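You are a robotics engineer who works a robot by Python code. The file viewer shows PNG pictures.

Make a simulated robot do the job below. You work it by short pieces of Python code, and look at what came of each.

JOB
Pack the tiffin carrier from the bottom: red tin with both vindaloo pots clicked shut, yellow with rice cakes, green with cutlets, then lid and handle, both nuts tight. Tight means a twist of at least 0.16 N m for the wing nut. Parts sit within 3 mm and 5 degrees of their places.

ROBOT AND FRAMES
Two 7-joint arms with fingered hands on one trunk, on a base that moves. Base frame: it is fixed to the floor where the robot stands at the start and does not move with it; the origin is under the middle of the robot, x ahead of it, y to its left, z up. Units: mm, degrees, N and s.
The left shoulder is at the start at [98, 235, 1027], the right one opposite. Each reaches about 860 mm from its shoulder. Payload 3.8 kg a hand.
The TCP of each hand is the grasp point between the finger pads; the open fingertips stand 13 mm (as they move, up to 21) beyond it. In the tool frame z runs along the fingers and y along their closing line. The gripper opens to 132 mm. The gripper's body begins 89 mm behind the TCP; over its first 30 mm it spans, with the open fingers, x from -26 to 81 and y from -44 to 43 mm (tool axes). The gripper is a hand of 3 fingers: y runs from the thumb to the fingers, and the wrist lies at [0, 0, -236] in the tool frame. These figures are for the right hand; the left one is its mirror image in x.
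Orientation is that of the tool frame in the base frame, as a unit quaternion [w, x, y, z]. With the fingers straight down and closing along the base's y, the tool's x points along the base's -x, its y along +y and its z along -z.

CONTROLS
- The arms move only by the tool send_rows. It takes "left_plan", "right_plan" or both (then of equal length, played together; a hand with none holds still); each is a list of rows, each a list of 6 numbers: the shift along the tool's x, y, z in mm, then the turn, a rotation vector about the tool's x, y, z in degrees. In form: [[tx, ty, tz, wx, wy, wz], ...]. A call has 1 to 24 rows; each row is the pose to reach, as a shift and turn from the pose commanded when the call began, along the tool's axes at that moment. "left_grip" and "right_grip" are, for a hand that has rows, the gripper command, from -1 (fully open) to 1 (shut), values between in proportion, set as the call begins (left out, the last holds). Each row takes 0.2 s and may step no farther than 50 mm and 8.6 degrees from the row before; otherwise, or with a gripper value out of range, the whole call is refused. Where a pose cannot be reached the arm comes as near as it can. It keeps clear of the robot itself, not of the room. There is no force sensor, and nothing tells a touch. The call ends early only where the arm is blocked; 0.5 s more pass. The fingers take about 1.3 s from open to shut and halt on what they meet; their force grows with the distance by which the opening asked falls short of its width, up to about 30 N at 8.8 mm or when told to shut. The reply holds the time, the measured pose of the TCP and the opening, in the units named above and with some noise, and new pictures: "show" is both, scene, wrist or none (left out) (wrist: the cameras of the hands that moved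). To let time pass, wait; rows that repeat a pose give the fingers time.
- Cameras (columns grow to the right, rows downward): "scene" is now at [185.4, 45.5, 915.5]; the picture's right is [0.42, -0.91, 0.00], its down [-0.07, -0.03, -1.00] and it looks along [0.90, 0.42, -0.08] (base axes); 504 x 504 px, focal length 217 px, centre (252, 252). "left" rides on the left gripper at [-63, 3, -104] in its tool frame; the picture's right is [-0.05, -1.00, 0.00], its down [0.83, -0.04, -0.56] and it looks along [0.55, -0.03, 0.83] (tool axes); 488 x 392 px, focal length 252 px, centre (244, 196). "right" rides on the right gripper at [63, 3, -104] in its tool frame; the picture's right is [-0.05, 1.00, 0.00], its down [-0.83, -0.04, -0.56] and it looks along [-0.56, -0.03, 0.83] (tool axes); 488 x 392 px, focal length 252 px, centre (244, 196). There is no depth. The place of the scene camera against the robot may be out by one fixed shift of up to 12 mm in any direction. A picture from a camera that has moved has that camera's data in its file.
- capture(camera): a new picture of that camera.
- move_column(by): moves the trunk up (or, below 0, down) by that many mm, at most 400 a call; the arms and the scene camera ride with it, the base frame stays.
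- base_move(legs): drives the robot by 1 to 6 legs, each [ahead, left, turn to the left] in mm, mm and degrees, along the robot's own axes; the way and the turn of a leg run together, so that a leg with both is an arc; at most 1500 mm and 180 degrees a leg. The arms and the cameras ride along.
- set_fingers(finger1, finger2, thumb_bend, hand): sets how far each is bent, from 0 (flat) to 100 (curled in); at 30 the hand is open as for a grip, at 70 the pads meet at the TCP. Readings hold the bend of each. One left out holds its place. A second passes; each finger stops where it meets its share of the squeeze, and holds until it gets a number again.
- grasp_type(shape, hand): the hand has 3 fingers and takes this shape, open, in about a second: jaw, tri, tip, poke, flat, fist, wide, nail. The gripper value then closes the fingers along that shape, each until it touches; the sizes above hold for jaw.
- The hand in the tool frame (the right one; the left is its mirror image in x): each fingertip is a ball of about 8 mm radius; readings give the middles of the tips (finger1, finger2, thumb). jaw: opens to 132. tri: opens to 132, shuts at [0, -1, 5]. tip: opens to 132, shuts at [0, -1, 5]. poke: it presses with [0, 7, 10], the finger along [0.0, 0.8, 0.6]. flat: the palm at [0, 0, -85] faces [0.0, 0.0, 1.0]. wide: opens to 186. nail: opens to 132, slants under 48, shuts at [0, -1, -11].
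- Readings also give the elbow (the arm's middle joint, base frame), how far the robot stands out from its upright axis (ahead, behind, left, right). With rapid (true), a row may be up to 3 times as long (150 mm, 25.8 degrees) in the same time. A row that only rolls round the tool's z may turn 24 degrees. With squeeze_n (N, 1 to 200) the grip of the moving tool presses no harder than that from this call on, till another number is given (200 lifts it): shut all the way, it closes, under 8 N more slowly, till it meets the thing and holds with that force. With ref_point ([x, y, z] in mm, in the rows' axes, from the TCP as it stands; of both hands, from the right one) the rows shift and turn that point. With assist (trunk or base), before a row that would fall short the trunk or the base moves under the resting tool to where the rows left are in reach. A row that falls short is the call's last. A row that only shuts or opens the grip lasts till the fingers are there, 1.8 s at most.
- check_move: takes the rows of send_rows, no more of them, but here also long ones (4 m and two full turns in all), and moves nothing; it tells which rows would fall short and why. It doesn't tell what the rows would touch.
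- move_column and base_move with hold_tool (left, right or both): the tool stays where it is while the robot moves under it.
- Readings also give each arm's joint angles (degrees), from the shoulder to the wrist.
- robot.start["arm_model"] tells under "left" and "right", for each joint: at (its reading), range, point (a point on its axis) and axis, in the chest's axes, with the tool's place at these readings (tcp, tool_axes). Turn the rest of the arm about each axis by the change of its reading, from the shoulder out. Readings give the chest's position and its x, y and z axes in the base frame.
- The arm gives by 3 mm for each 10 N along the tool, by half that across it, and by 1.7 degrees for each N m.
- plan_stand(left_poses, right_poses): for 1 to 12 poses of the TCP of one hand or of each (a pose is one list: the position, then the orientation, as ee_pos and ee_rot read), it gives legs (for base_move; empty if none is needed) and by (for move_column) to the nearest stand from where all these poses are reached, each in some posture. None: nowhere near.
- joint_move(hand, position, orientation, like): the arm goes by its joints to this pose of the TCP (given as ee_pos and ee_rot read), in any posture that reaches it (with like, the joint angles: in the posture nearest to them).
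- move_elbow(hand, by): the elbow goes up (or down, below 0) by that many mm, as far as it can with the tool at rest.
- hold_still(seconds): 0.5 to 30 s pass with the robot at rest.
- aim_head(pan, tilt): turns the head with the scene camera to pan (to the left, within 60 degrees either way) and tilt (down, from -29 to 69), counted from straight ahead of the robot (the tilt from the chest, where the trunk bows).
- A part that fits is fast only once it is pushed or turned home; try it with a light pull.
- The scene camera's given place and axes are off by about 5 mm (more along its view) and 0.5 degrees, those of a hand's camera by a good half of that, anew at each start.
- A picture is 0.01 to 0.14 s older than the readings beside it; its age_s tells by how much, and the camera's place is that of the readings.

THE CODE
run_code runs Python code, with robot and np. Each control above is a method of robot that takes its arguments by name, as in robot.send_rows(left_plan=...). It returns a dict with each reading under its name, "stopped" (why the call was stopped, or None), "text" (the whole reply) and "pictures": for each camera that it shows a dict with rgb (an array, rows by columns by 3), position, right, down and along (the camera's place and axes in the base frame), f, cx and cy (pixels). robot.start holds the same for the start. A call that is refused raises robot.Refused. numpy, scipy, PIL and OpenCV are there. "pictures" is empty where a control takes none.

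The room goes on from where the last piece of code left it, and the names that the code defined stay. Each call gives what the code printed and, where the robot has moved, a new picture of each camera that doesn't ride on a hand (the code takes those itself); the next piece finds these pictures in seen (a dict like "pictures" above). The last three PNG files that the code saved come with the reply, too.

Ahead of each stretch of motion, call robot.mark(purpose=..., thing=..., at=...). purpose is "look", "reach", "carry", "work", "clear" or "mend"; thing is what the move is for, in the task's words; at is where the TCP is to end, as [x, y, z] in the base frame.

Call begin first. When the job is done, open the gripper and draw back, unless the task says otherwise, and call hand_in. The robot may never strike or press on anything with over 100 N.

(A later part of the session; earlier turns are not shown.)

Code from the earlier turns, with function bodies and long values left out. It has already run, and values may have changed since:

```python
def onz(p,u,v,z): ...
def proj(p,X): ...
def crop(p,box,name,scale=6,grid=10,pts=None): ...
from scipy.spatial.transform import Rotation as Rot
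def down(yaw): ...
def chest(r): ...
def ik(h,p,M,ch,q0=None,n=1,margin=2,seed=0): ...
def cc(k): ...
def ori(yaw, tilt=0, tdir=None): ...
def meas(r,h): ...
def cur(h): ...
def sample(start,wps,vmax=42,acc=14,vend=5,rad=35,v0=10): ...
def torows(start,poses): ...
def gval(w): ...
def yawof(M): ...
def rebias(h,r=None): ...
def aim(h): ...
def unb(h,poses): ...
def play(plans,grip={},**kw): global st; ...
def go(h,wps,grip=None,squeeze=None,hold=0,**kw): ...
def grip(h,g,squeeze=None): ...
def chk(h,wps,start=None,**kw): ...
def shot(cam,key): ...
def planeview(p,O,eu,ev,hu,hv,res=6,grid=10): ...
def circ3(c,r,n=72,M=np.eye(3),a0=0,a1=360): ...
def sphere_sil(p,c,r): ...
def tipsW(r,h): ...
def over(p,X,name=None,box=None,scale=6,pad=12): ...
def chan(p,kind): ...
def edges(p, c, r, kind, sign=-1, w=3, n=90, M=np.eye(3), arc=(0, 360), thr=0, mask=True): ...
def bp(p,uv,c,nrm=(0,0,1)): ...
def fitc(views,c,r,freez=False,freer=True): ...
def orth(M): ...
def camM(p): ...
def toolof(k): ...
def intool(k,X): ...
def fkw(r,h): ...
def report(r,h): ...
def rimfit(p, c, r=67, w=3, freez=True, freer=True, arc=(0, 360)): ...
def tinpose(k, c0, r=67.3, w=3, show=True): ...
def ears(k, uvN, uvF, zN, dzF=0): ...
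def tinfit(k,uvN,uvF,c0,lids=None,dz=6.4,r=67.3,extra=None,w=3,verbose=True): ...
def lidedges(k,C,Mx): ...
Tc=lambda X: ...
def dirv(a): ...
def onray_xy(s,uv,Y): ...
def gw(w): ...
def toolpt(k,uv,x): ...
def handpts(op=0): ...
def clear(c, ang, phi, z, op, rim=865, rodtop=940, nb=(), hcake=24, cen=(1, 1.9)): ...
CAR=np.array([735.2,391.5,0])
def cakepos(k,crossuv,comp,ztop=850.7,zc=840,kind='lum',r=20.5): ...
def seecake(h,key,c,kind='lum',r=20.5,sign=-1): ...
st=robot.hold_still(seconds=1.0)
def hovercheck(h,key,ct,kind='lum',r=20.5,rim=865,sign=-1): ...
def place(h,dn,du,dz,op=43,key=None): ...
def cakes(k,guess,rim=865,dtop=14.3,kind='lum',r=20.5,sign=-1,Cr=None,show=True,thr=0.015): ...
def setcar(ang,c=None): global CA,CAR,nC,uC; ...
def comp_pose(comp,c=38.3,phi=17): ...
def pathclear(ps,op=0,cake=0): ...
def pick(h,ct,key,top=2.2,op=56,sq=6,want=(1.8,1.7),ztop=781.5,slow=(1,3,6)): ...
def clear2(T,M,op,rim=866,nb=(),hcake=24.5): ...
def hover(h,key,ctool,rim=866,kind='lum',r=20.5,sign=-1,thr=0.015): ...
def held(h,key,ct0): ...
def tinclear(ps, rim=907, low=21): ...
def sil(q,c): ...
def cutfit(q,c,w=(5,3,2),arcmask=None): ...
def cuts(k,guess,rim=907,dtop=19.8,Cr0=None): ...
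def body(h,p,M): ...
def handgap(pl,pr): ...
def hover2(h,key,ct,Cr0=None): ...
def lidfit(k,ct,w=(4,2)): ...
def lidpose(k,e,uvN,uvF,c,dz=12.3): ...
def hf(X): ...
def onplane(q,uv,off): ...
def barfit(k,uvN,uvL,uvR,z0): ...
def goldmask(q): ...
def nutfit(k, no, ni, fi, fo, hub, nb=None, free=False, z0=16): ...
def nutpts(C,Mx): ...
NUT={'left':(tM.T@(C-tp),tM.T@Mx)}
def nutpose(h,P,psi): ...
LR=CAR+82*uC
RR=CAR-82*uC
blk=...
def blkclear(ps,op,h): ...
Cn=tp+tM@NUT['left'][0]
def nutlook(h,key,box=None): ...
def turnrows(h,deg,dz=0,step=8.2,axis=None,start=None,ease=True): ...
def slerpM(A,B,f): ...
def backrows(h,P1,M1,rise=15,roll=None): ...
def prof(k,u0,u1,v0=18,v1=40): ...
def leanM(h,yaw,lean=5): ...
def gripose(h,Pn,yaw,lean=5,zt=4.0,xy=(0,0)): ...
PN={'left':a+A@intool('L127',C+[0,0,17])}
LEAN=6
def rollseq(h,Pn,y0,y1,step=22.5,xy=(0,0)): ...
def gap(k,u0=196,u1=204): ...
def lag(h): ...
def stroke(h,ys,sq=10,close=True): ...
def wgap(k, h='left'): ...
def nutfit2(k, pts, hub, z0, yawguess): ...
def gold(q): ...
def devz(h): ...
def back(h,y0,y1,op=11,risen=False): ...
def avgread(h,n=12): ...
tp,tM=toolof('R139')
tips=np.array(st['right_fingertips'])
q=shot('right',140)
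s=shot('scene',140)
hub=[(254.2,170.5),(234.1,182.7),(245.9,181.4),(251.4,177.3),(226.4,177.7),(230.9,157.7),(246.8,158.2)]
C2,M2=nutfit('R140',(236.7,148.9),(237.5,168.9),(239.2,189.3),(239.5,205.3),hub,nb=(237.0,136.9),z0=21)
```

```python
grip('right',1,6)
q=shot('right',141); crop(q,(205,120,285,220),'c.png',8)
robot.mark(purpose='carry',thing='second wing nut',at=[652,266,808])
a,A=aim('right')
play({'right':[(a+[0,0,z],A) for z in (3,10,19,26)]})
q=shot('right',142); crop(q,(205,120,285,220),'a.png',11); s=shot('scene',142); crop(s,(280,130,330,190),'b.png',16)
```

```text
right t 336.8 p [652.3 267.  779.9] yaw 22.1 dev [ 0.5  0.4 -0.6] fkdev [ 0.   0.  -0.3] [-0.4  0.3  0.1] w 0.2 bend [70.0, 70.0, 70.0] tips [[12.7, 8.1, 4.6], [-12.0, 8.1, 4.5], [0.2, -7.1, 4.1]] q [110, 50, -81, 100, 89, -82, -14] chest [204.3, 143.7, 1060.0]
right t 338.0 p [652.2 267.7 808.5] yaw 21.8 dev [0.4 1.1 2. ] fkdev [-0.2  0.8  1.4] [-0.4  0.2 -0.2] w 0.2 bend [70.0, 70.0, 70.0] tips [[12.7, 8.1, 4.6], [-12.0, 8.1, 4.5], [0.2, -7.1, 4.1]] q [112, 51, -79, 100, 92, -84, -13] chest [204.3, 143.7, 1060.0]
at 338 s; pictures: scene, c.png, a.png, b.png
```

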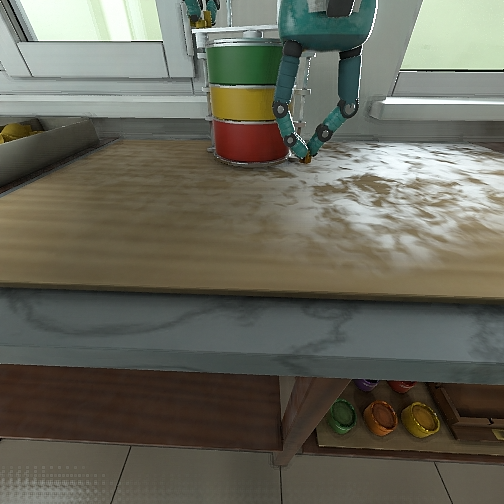

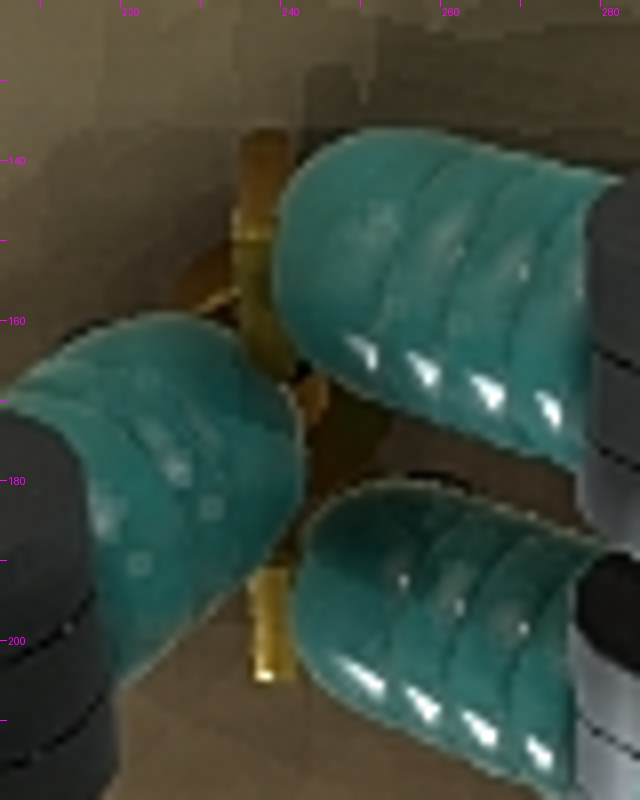

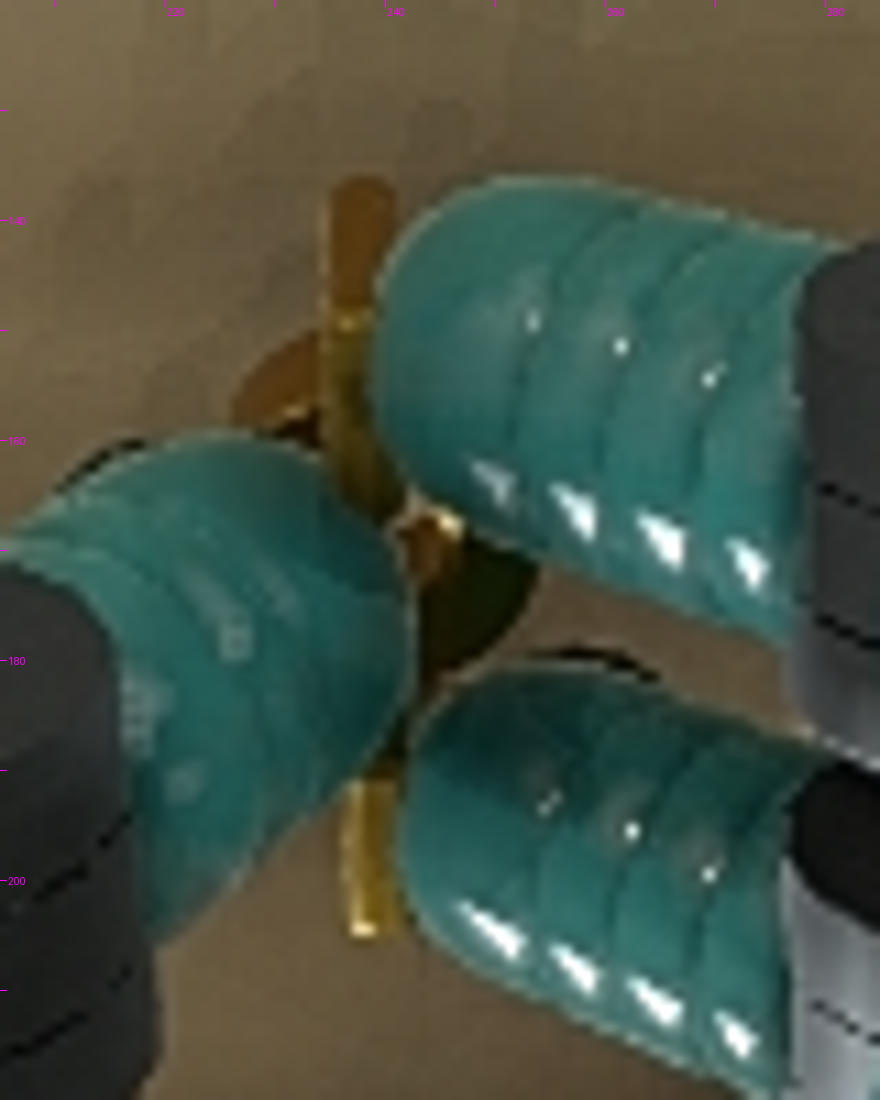

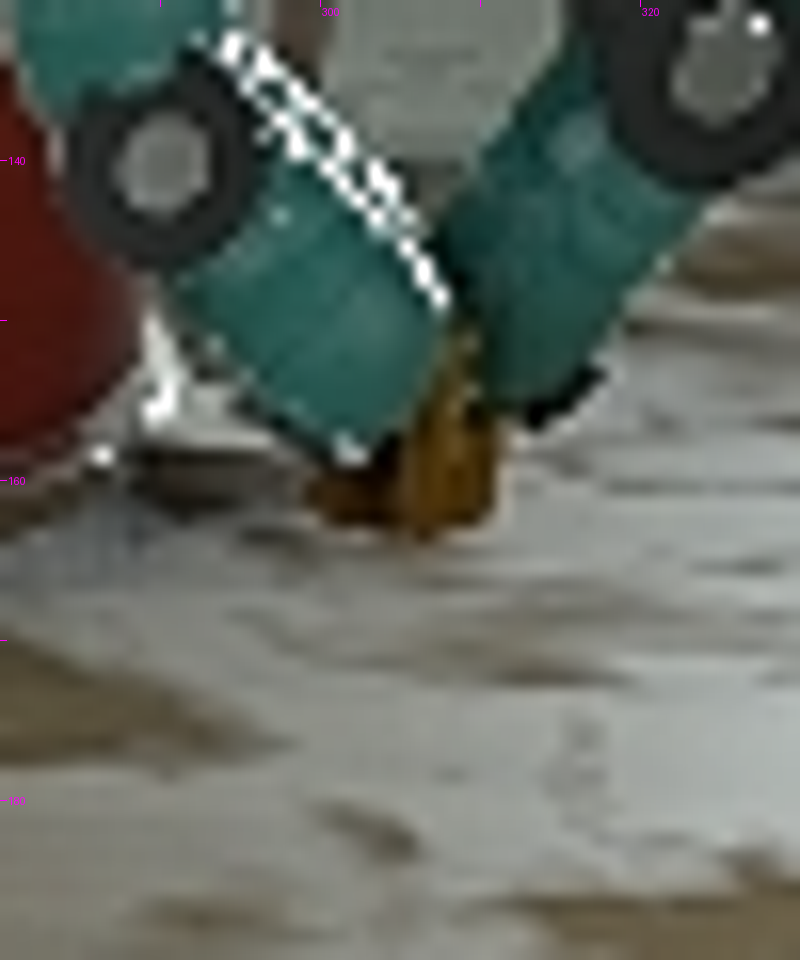

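```python
hub=[(253.9,172.3),(250.5,177.7),(246.4,180.7),(231.4,157.5)]
C2,M2=nutfit('R142',(237.8,148.4),None,(239.4,190.7),(239.6,205.2),hub,nb=(237.9,135.9),free=True,z0=21)
over(q,nutpts(C2,M2),'a.png',box=(205,120,285,220),scale=9)
tp,tM=toolof('R142'); NUT['right']=(tM.T@(C2-tp),tM.T@M2); print(NUT['right'])
print(blk.min(0),blk.max(0),len(blk),CAR,CA,LR,RR)
PR=np.array([746.3,302.8,926+17.])
for lean in (6,9,12):
    for op in (-18,-13.5):
        ys=range(60,-61,-15); print(lean,op,blkclear([gripose('right',PR+[0,0,2],y,lean) for y in ys],op,'right'))
    print(lean,'raised',[min(blkclear([gripose('right',PR+[0,0,dz],y,lean) for y in ys],-13.5,'right')) for dz in (8,14,23)])
print('left thumb pass',[min(blkclear([gripose('left',PN['left']+[0,0,dz],y,6) for y in range(100,-84,-10)],op,'left')) for dz,op in ((0,-18),(21,-13.5))])
pl=[aim('left')]
print('handgap',list(zip(range(150,-200,-25),handgap(pl,[gripose('right',PR,y,9) for y in range(150,-200,-25)]))))
```

```text
R142 base tool [ 3.38 -1.15 18.42] world [649.5 265.1 790.2] tilt(tool x,y) deg [-1.4  1.8] dir rel -2.3 res 1.36
(array([ 3.37935091, -1.14847792, 18.42306032]), array([[ 0.99892827,  0.03915085, -0.02468848],
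       [ 0.03992115, -0.99870554,  0.03152062],
       [-0.02342246, -0.03247243, -0.99919814]]))
[727.06352608 346.52873296 926.        ] [747.93647392 423.47126704 971.        ] 258 [737.5 385.    0. ] 6.0 [728.92866601 466.55079542   0.        ] [746.07133399 303.44920458   0.        ]
6 -18 [13, 5, 3, 3, 4, 4, 5, 11, 19]
6 -13.5 [13, 3, 1, 1, 1, 1, 2, 11, 19]
6 raised [2, 2, 5]
9 -18 [13, 5, 5, 5, 6, 5, 5, 11, 19]
9 -13.5 [13, 3, 3, 3, 3, 2, 2, 12, 19]
9 raised [2, 2, 7]
12 -18 [13, 6, 6, 7, 8, 6, 6, 11, 19]
12 -13.5 [13, 4, 4, 4, 5, 3, 3, 12, 19]
12 raised [3, 4, 10]
left thumb pass [8, 17]
handgap [(150, 44), (125, 44), (100, 44), (75, 44), (50, 44), (25, 44), (0, 44), (-25, 44), (-50, 15), (-75, -4), (-100, -2), (-125, 21), (-150, 44), (-175, 44)]
at 338 s; pictures: a.png
```

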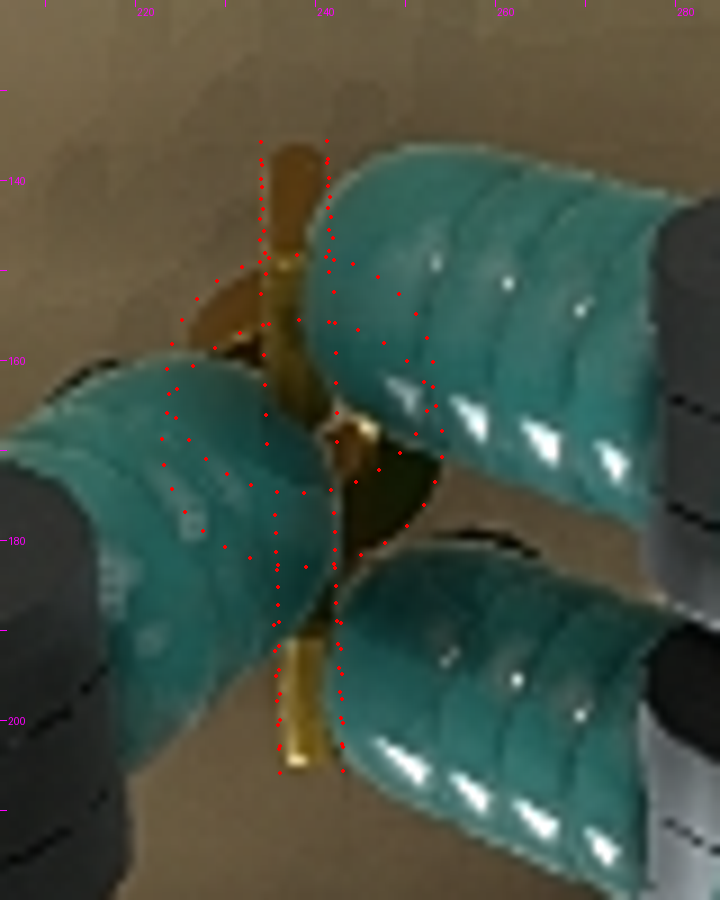

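```python
Rn=Rot.from_rotvec([np.radians(1.0),0,0]).as_matrix()@Rot.from_rotvec([0,0,np.radians(1.8)]).as_matrix()@np.diag([1,-1,-1.])
print(Rn.round(3))
NUT['right']=(np.array([1.9,-0.9,20.7]),Rn)
PRx=np.array([746.2,303.1])
psi=140+180-1.8
Pv=np.r_[PRx-20*dirv(25)[:2],949]
pv,Mv=nutpose('right',Pv,psi); print(pv,yawof(Mv),Mv[:,2])
a,A=aim('right')
wps=[((a[0]+4,a[1],900),down(75),60),((690,280,975),down(122),40),(pv,Mv)]
chk('right',wps)
ps=sample(aim('right'),wps); print(handgap([aim('left')],ps)); print(blkclear(ps,-18,'right'))
print([p.round(0).tolist() for p,_ in ps])
# reach over the stroke range
for y in (144,100,50,0,-44):
    p_,M_=gripose('right',np.r_[PRx,946],y,9)
    if y==144: q_=np.array([130,45,-75,50,90,-95,-160.])
    e,q_=ik('right',p_,M_,chest(st),q_,margin=0.5); print(y,round(e,1),q_.round(0))
print([ (j['range']) for j in robot.start['arm_model']['right']['joints']] if 'joints' in robot.start['arm_model']['right'] else robot.start['arm_model']['right'])
```

```text
[[ 1.     0.031  0.   ]
 [ 0.031 -0.999  0.017]
 [ 0.001 -0.017 -1.   ]]
[726.27215562 295.45634113 969.71255446] 140.0 [-0.01121819 -0.01336932 -0.9998477 ]
19 rows; max err 0.0 end q [ 124.   46.  -69.   73.   99. -103. -149.] min [ 112.   46.  -79.   73.   91. -103. -149.] max [124.  53. -68. 101. 101. -84. -15.]
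every row is in reach
right fingertips at the last pose, as now bent (base frame): [[731.0, 281.0, 965.0], [713.0, 297.0, 965.0], [732.0, 300.0, 965.0]]
[85, 85, 84, 84, 84, 84, 83, 81, 79, 75, 70, 66, 62, 56, 48, 41, 36, 33, 32]
[93, 93, 95, 96, 98, 99, 95, 88, 78, 68, 58, 50, 47, 46, 42, 35, 29, 26, 25]
[[652.0, 267.0, 810.0], [652.0, 267.0, 818.0], [653.0, 267.0, 830.0], [653.0, 267.0, 843.0], [654.0, 267.0, 857.0], [655.0, 267.0, 871.0], [655.0, 267.0, 884.0], [657.0, 267.0, 897.0], [661.0, 269.0, 910.0], [666.0, 271.0, 923.0], [672.0, 273.0, 935.0], [677.0, 275.0, 947.0], [683.0, 277.0, 960.0], [690.0, 280.0, 970.0], [701.0, 284.0, 973.0], [711.0, 289.0, 972.0], [719.0, 293.0, 971.0], [724.0, 295.0, 970.0], [726.0, 295.0, 970.0]]
144 0.0 [ 121.   51.  -70.   76.  100.  -91. -155.]
100 0.0 [ 122.   51.  -73.   76.  102.  -90. -112.]
50 0.0 [124.  52. -76.  76. 104. -88. -62.]
0 0.0 [126.  52. -80.  76. 107. -86. -13.]
-44 0.0 [129.  52. -84.  76. 109. -84.  31.]
{'at': [125.5, 52.97, -53.09, 94.6, 104.65, -115.16, -14.74], 'range': [[-66.0, 170.0], [-23.0, 147.0], [-147.0, 147.0], [2.0, 144.0], [-164.0, 164.0], [-115.0, 115.0], [-172.0, 172.0]], 'point': [[20.0, -173.9, 0.0], [36.6, -233.4, 30.8], [100.5, -273.9, 91.0], [250.5, -343.6, 247.4], [268.0, -270.6, 313.1], [263.7, -93.5, 410.8], [292.0, -93.5, 363.7]], 'axis': [[0.0, -0.9553, 0.2955], [0.5807, -0.2406, -0.7777], [0.6605, -0.4193, 0.6229], [-0.7502, -0.3334, 0.571], [-0.0213, 0.8753, 0.4831], [0.8291, -0.2546, 0.4977], [0.5147, -0.0001, -0.8574]], 'slides': [False, False, False, False, False, False, False], 'tcp': [385.3, -93.5, 208.2], 'tool_axes': [[-0.8574, 0.0002, -0.5147], [0.0002, 1.0, 0.0], [0.5147, -0.0001, -0.8574]]}
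at 338 s; pictures: scene
```

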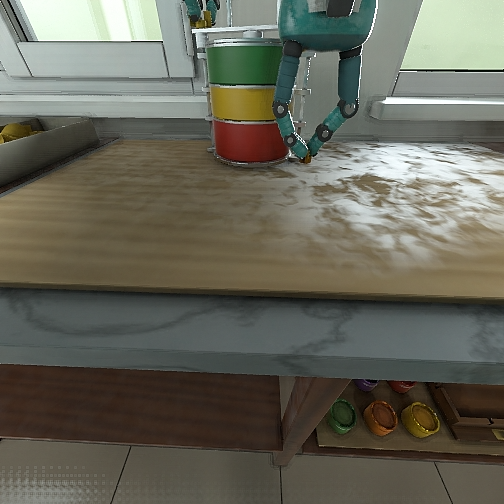

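```python
robot.mark(purpose='carry',thing='second wing nut',at=pv.round(0).tolist())
n=len(ps); lf=[gripose('left',PN['left'],-83+28*f,LEAN) for f in np.clip(np.arange(1,n+1)/8,0,1)]
play({'right':ps,'left':lf}); print('left lag',lag('left'))
q=shot('right',143); crop(q,(170,90,310,220),'a.png',7); s=shot('scene',143); crop(s,(280,0,345,55),'b.png',15)
ql=shot('left',143); crop(ql,(190,110,300,230),'c.png',6)
```

```text
right t 342.3 p [728.1 294.1 970.3] yaw 139.8 dev [ 1.8 -1.4  0.6] fkdev [-0.2  0.1 -0.1] [-0.3  0.4 -0.2] w 0.2 bend [70.0, 70.0, 70.0] tips [[12.5, 6.7, 5.8], [-11.2, 6.8, 3.8], [0.2, -7.1, 4.1]] q [123, 45, -69, 72, 98, -104, -149] chest [202.3, 142.7, 1063.5]
left t 342.3 p [729.7 467.2 948.3] yaw -54.9 dev [-0.1 -0.9 -0.2] fkdev [-1.8 -0.6  0.3] [0.  0.1 0.3] w 1.1 bend [69.0, 71.0, 69.0] tips [[-10.8, 9.7, 4.4], [11.9, 6.5, 5.0], [-0.8, -7.4, 3.1]] q [122, 33, -65, 41, -88, 101, -133] chest [202.3, 142.7, 1063.5]
left lag 7.6
at 342 s; pictures: scene, a.png, b.png, c.png
```

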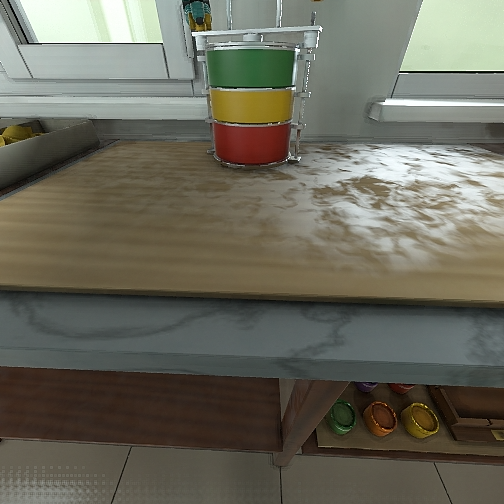

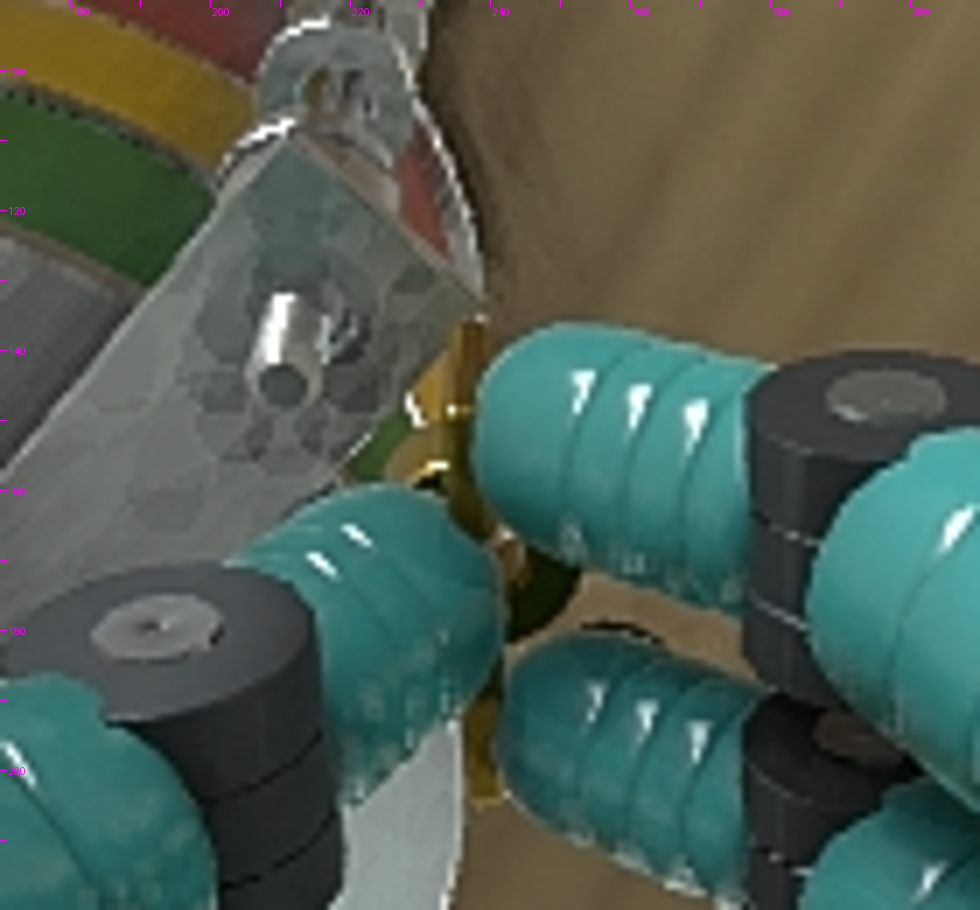

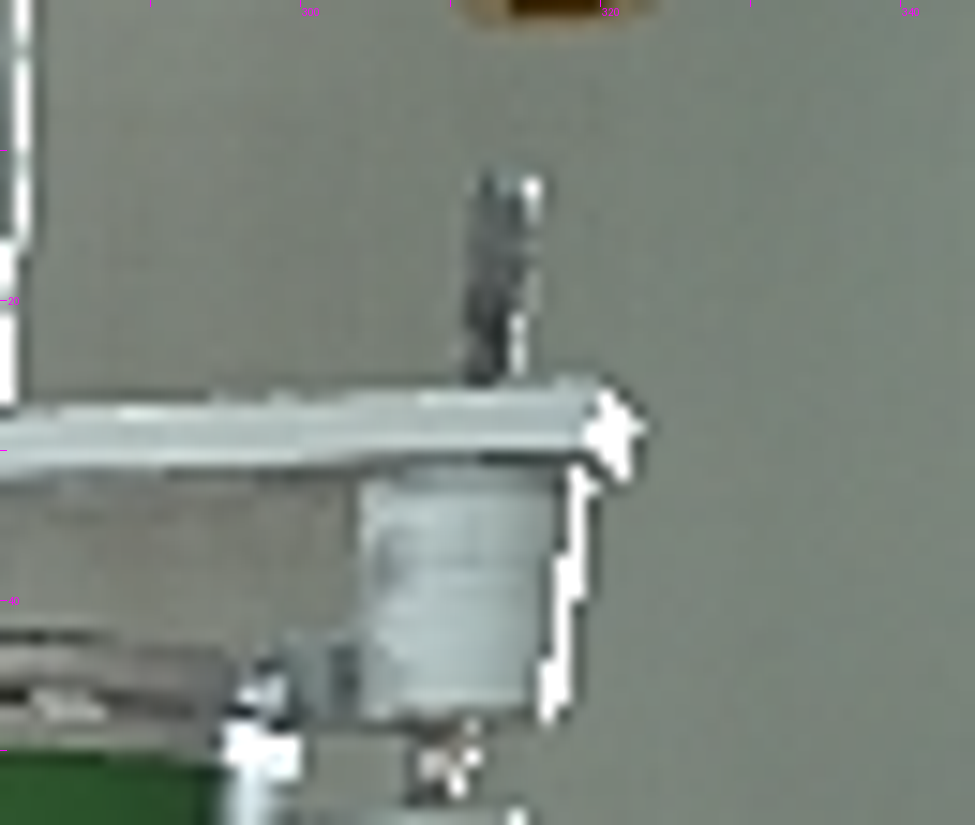

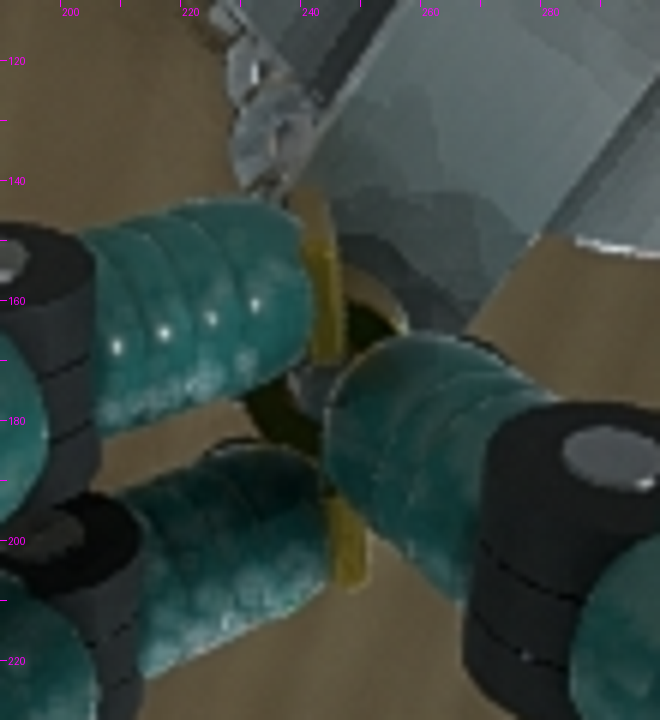

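```python
crop(q,(198,122,262,212),'a.png',12)
tp,tM=toolof('R143'); print(tp, aim('right')[0])
for z in (938,940,942):
    X=onz(q,(210.4,144.6),z); X=np.array(X).ravel(); print(z,X.round(2),intool('R143',X).round(2),'scene',proj(s,X).round(1))
Cn=tp+tM@NUT['right'][0]; print('nut',Cn.round(2),proj(s,Cn).round(1),proj(s,circ3(Cn,7.9,24)).min(0).round(1),proj(s,circ3(Cn,7.9,24)).max(0).round(1))
over(q,nutpts(Cn,tM@NUT['right'][1]),'c.png',box=(198,122,262,212),scale=9)
```

```text
[729.43105329 296.00278081 970.27434977] [726.27215562 295.45634113 969.71255446]
Traceback (most recent call last):
  File "code217", line 4, in <module>
    X=onz(q,(210.4,144.6),z); X=np.array(X).ravel(); print(z,X.round(2),intool('R143',X).round(2),'scene',proj(s,X).round(1))
TypeError: onz() missing 1 required positional argument: 'z'
at 342 s; pictures: a.png
```

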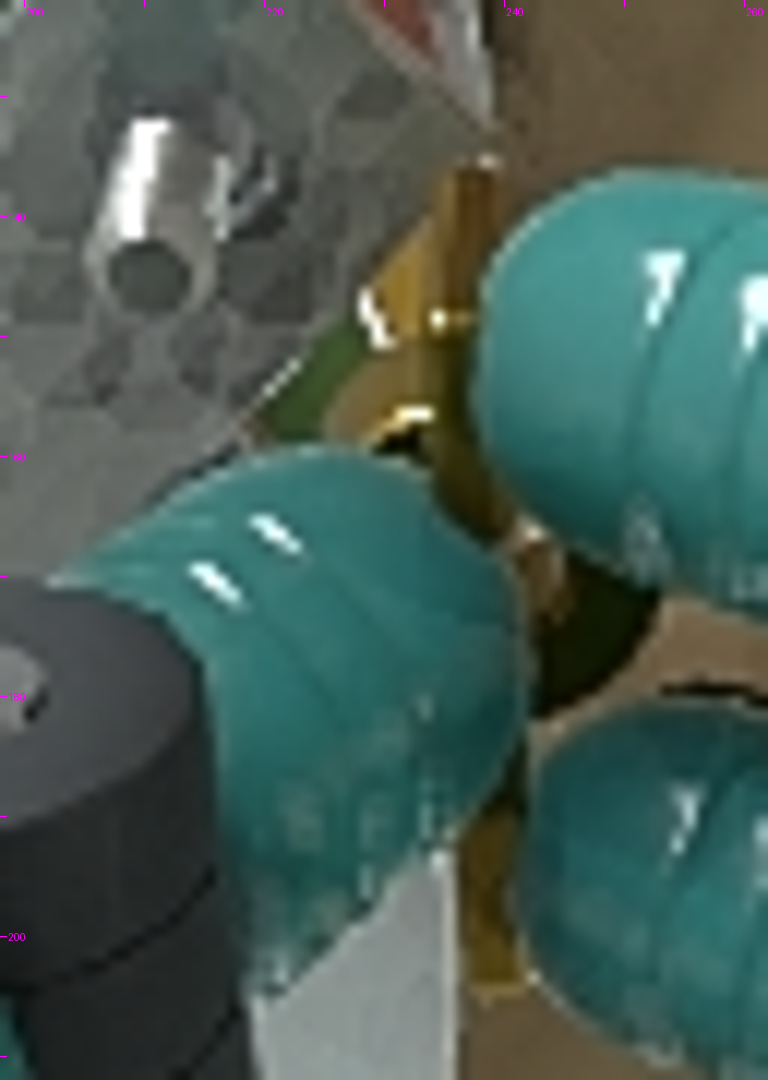

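```python
for z in (938,940,942):
    X=np.array(onz(q,210.4,145.0,z)).ravel(); print(z,X.round(2),intool('R143',X).round(2),'scene',proj(s,X).round(1))
NUT['right']=(np.array([2.0,-1.45,20.6]),Rn)
Cn=tp+tM@NUT['right'][0]; print('nut',Cn.round(2),proj(s,Cn).round(1),proj(s,circ3(Cn,7.9,24)).min(0).round(1),proj(s,circ3(Cn,7.9,24)).max(0).round(1))
X=np.array(onz(q,210.4,145.0,940)).ravel()
over(q,nutpts(Cn,tM@NUT['right'][1])+[circ3(X,2,12),circ3(X-[0,0,14],3,16)],'c.png',box=(198,122,262,212),scale=11)
over(s,nutpts(Cn,tM@NUT['right'][1])+[circ3(X,2,12),circ3(X-[0,0,14],3,16)],'b.png',box=(295,0,335,35),scale=22)
```

```text
938 [746.31 303.07 938.  ] [  8.33 -17.1   31.85] scene [314.6  14.6]
940 [746.74 302.34 940.  ] [  9.14 -16.77  29.86] scene [315.6  12.3]
942 [747.18 301.61 942.  ] [  9.94 -16.44  27.87] scene [316.5  10. ]
nut [731.56 295.43 949.64] [320.2  -2.5] [313.4  -4.3] [327.   -0.9]
at 342 s; pictures: c.png, b.png
```

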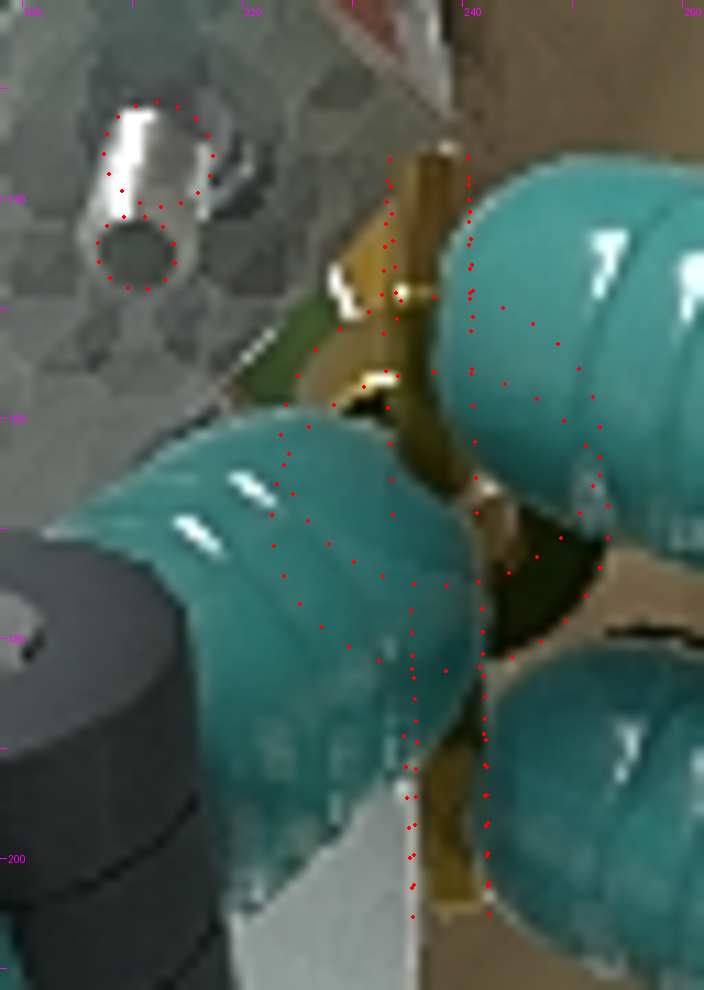

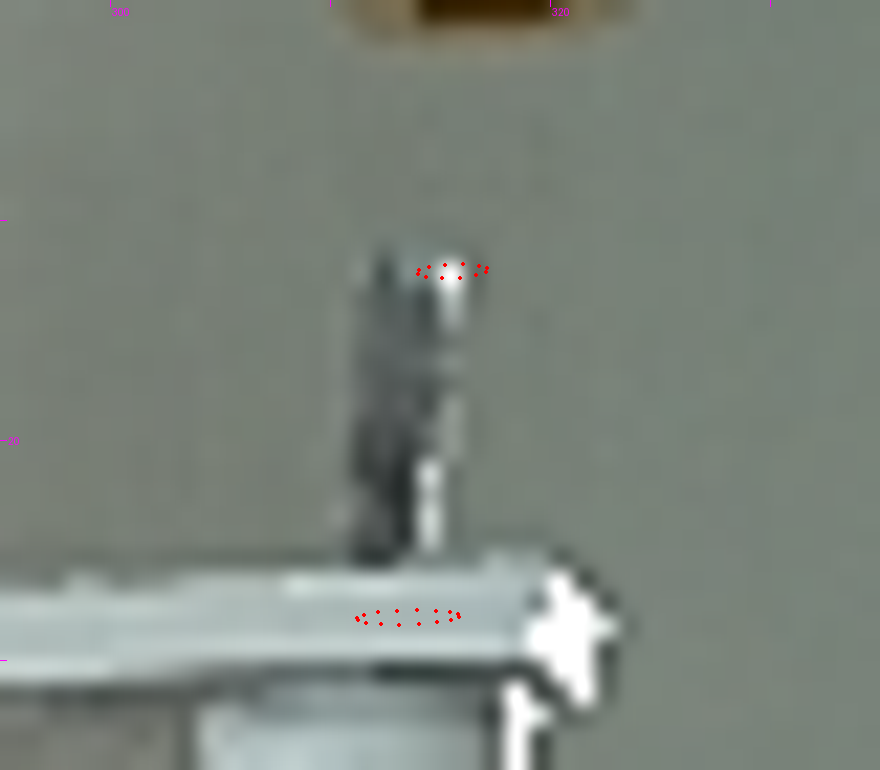

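```python
X=np.array(onz(q,210.4,145.0,943.2)).ravel(); d=X-Cn; print(d)
a,A=aim('right'); tgt=a+[d[0],d[1],-2.5]
robot.mark(purpose='carry',thing='second wing nut',at=tgt.round(0).tolist())
play({'right':[(a+(tgt-a)*f+[0,0,zz],A) for f,zz in ((.2,.5),(.55,1),(.85,.8),(1,0))]})
q=shot('right',144); crop(q,(190,100,300,220),'a.png',8); s=shot('scene',144); crop(s,(295,0,335,35),'b.png',22)
```

```text
[15.87853245  5.74034217 -6.4439612 ]
right t 343.4 p [744.1 300.  965.5] yaw 139.8 dev [ 1.9 -1.2 -1.7] fkdev [-0.2 -0.8 -0.7] [-0.4  0.3 -0.2] w 0.2 bend [70.0, 70.0, 70.0] tips [[12.5, 6.7, 5.8], [-11.2, 6.8, 3.8], [0.2, -7.1, 4.1]] q [123, 43, -69, 66, 97, -104, -153] chest [202.3, 142.8, 1063.5]
at 343 s; pictures: scene, a.png, b.png
```

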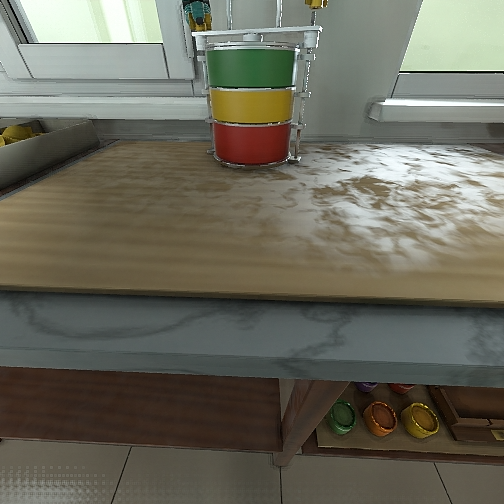

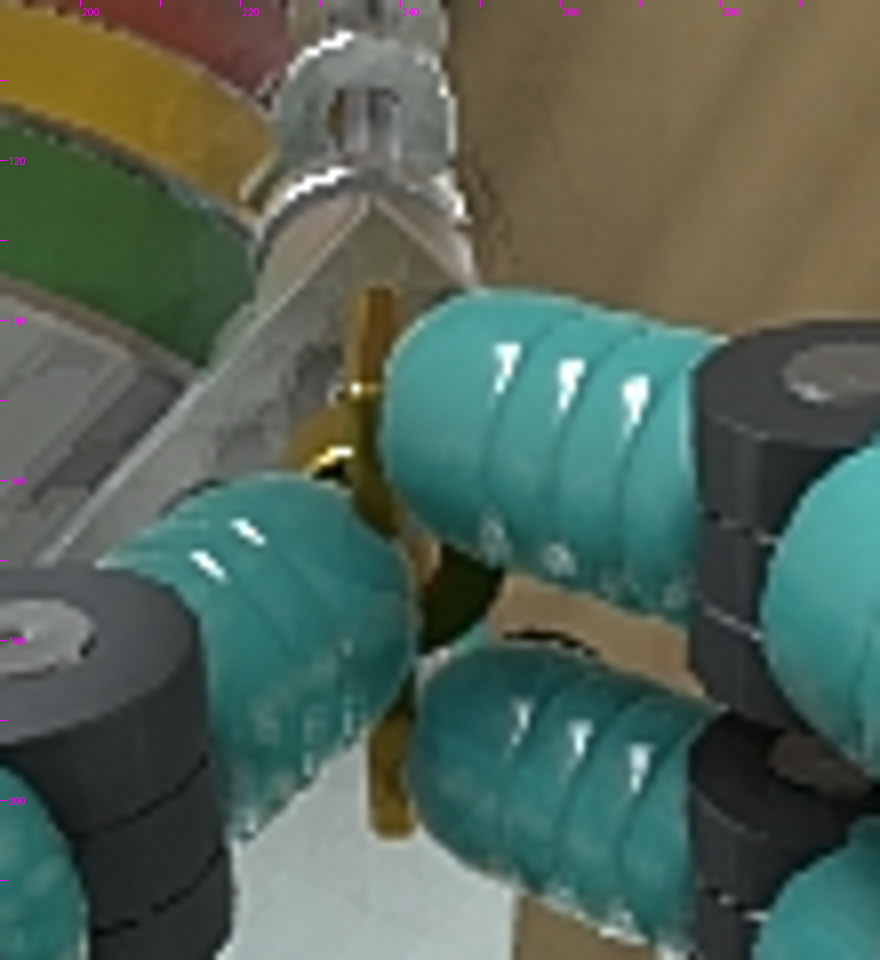

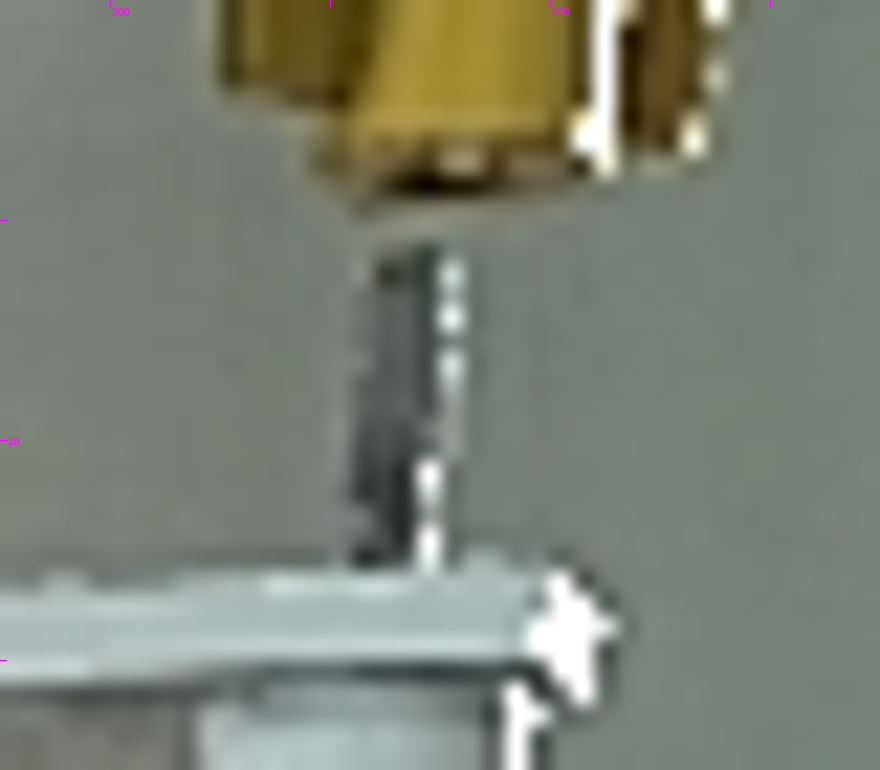

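```python
q3=cc('R143'); cor=np.array(onz(q3,211.4,109.0,943.2-14.3)).ravel(); rel=X-cor; print('tip-corner',rel.round(2))
tp4,tM4=toolof('R144'); Cn4=tp4+tM4@NUT['right'][0]
for hov in (2,3,4):
    c4=np.array(onz(q,236.4,124.7,Cn4[2]-hov-14.3)).ravel(); e=c4+rel-Cn4
    print(hov,'rod-nut world',e.round(2),'tool',(tM4.T@e).round(2),'along 295: %.2f'%(e[:2]@dirv(293)[:2]))
print(s['position'],np.degrees(np.arctan2(*(X-s['position'])[[1,0]])))
```

```text
tip-corner [-11.01  10.98  14.3 ]
2 rod-nut world [ 0.82  0.82 -2.  ] tool [ 0.1  -1.2   1.97] along 295: -0.43
3 rod-nut world [ 0.59  1.04 -3.  ] tool [-0.22 -1.25  2.97] along 295: -0.73
4 rod-nut world [ 0.36  1.27 -4.  ] tool [-0.55 -1.3   3.97] along 295: -1.03
[343.30033513 204.10053078 884.12943364] 13.505793169736945
at 343 s; pictures: none, as the robot has not moved
```

```python
a,A=aim('right'); d=np.array([0.4,1.4,0])
robot.mark(purpose='carry',thing='second wing nut',at=(a+d-[0,0,14]).round(0).tolist())
play({'right':[(a+d*f-[0,0,z],A) for f,z in ((1,.3),(1,1.8),(1,4),(1,6.5))]})
q=shot('right',145); crop(q,(190,100,300,220),'a.png',8); s=shot('scene',145); crop(s,(295,0,335,35),'b.png',22)
```

```text
right t 344.7 p [743.8 303.6 960.5] yaw 139.8 dev [ 1.2  1.  -0.2] fkdev [-0.   1.6  0.9] [-0.3  0.2 -0.2] w 0.2 bend [70.0, 70.0, 70.0] tips [[12.5, 6.7, 5.8], [-11.2, 6.8, 3.8], [-0.3, -8.2, 4.2]] q [123, 43, -70, 66, 97, -102, -153] chest [202.9, 143.0, 1066.1]
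at 345 s; pictures: scene, a.png, b.png
```

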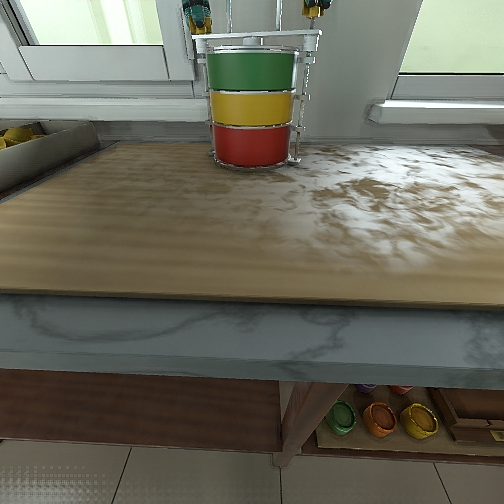

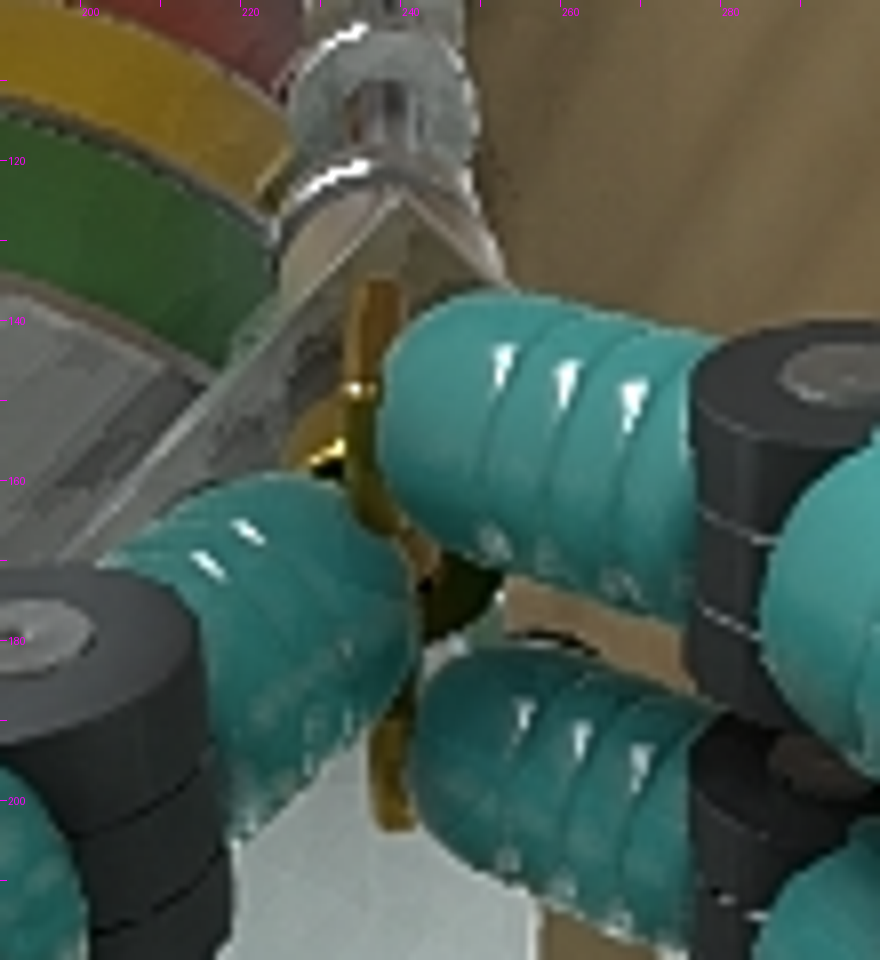

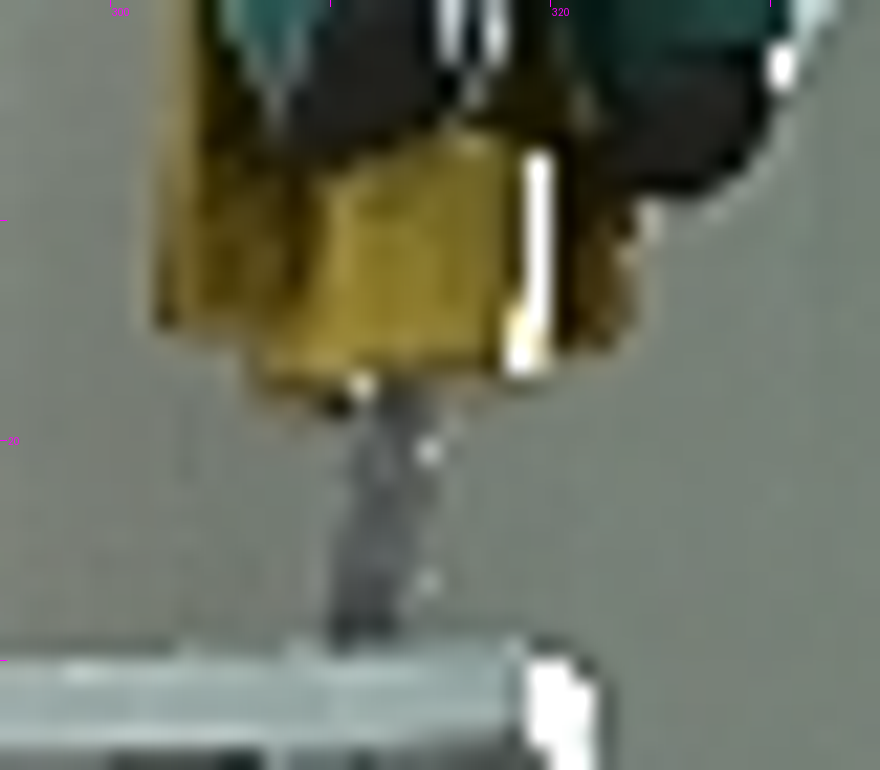

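```python
def rodrel(k,uv,gapmm):
    tp,tM=toolof(k); Cn=tp+tM@NUT['right'][0]; c=np.array(onz(cc(k),uv[0],uv[1],Cn[2]-gapmm)).ravel(); e=c+rel-Cn; e[2]=0
    print(k,'rod-nut world',e.round(2),'tool',(tM.T@e).round(2)); return e
e=rodrel('R145',(240.4,124.6),11.5)
a,A=aim('right'); d=np.clip(e*.7,-1,1)
play({'right':[(a+d*f-[0,0,z],A) for f,z in ((1,2),(1,5),(1,7.5),(1,9))]})
print('devz',devz('right'))
q=shot('right',146); crop(q,(190,100,300,220),'a.png',8); s=shot('scene',146); crop(s,(295,0,335,40),'b.png',22)
```

```text
R145 rod-nut world [ 0.44 -1.92  0.  ] tool [1.58 1.18 0.03]
right t 345.6 p [743.4 302.  954.3] yaw 139.7 dev [0.5 0.4 2.6] fkdev [0.4 1.3 2.8] [-0.2  0.2 -0.3] w 0.2 bend [70.0, 70.0, 70.0] tips [[12.5, 6.7, 5.8], [-11.2, 6.8, 3.8], [0.0, -7.4, 3.9]] q [122, 43, -70, 67, 97, -102, -152] chest [202.7, 143.0, 1066.1]
devz 2.67762182068077
at 346 s; pictures: scene, a.png, b.png
```

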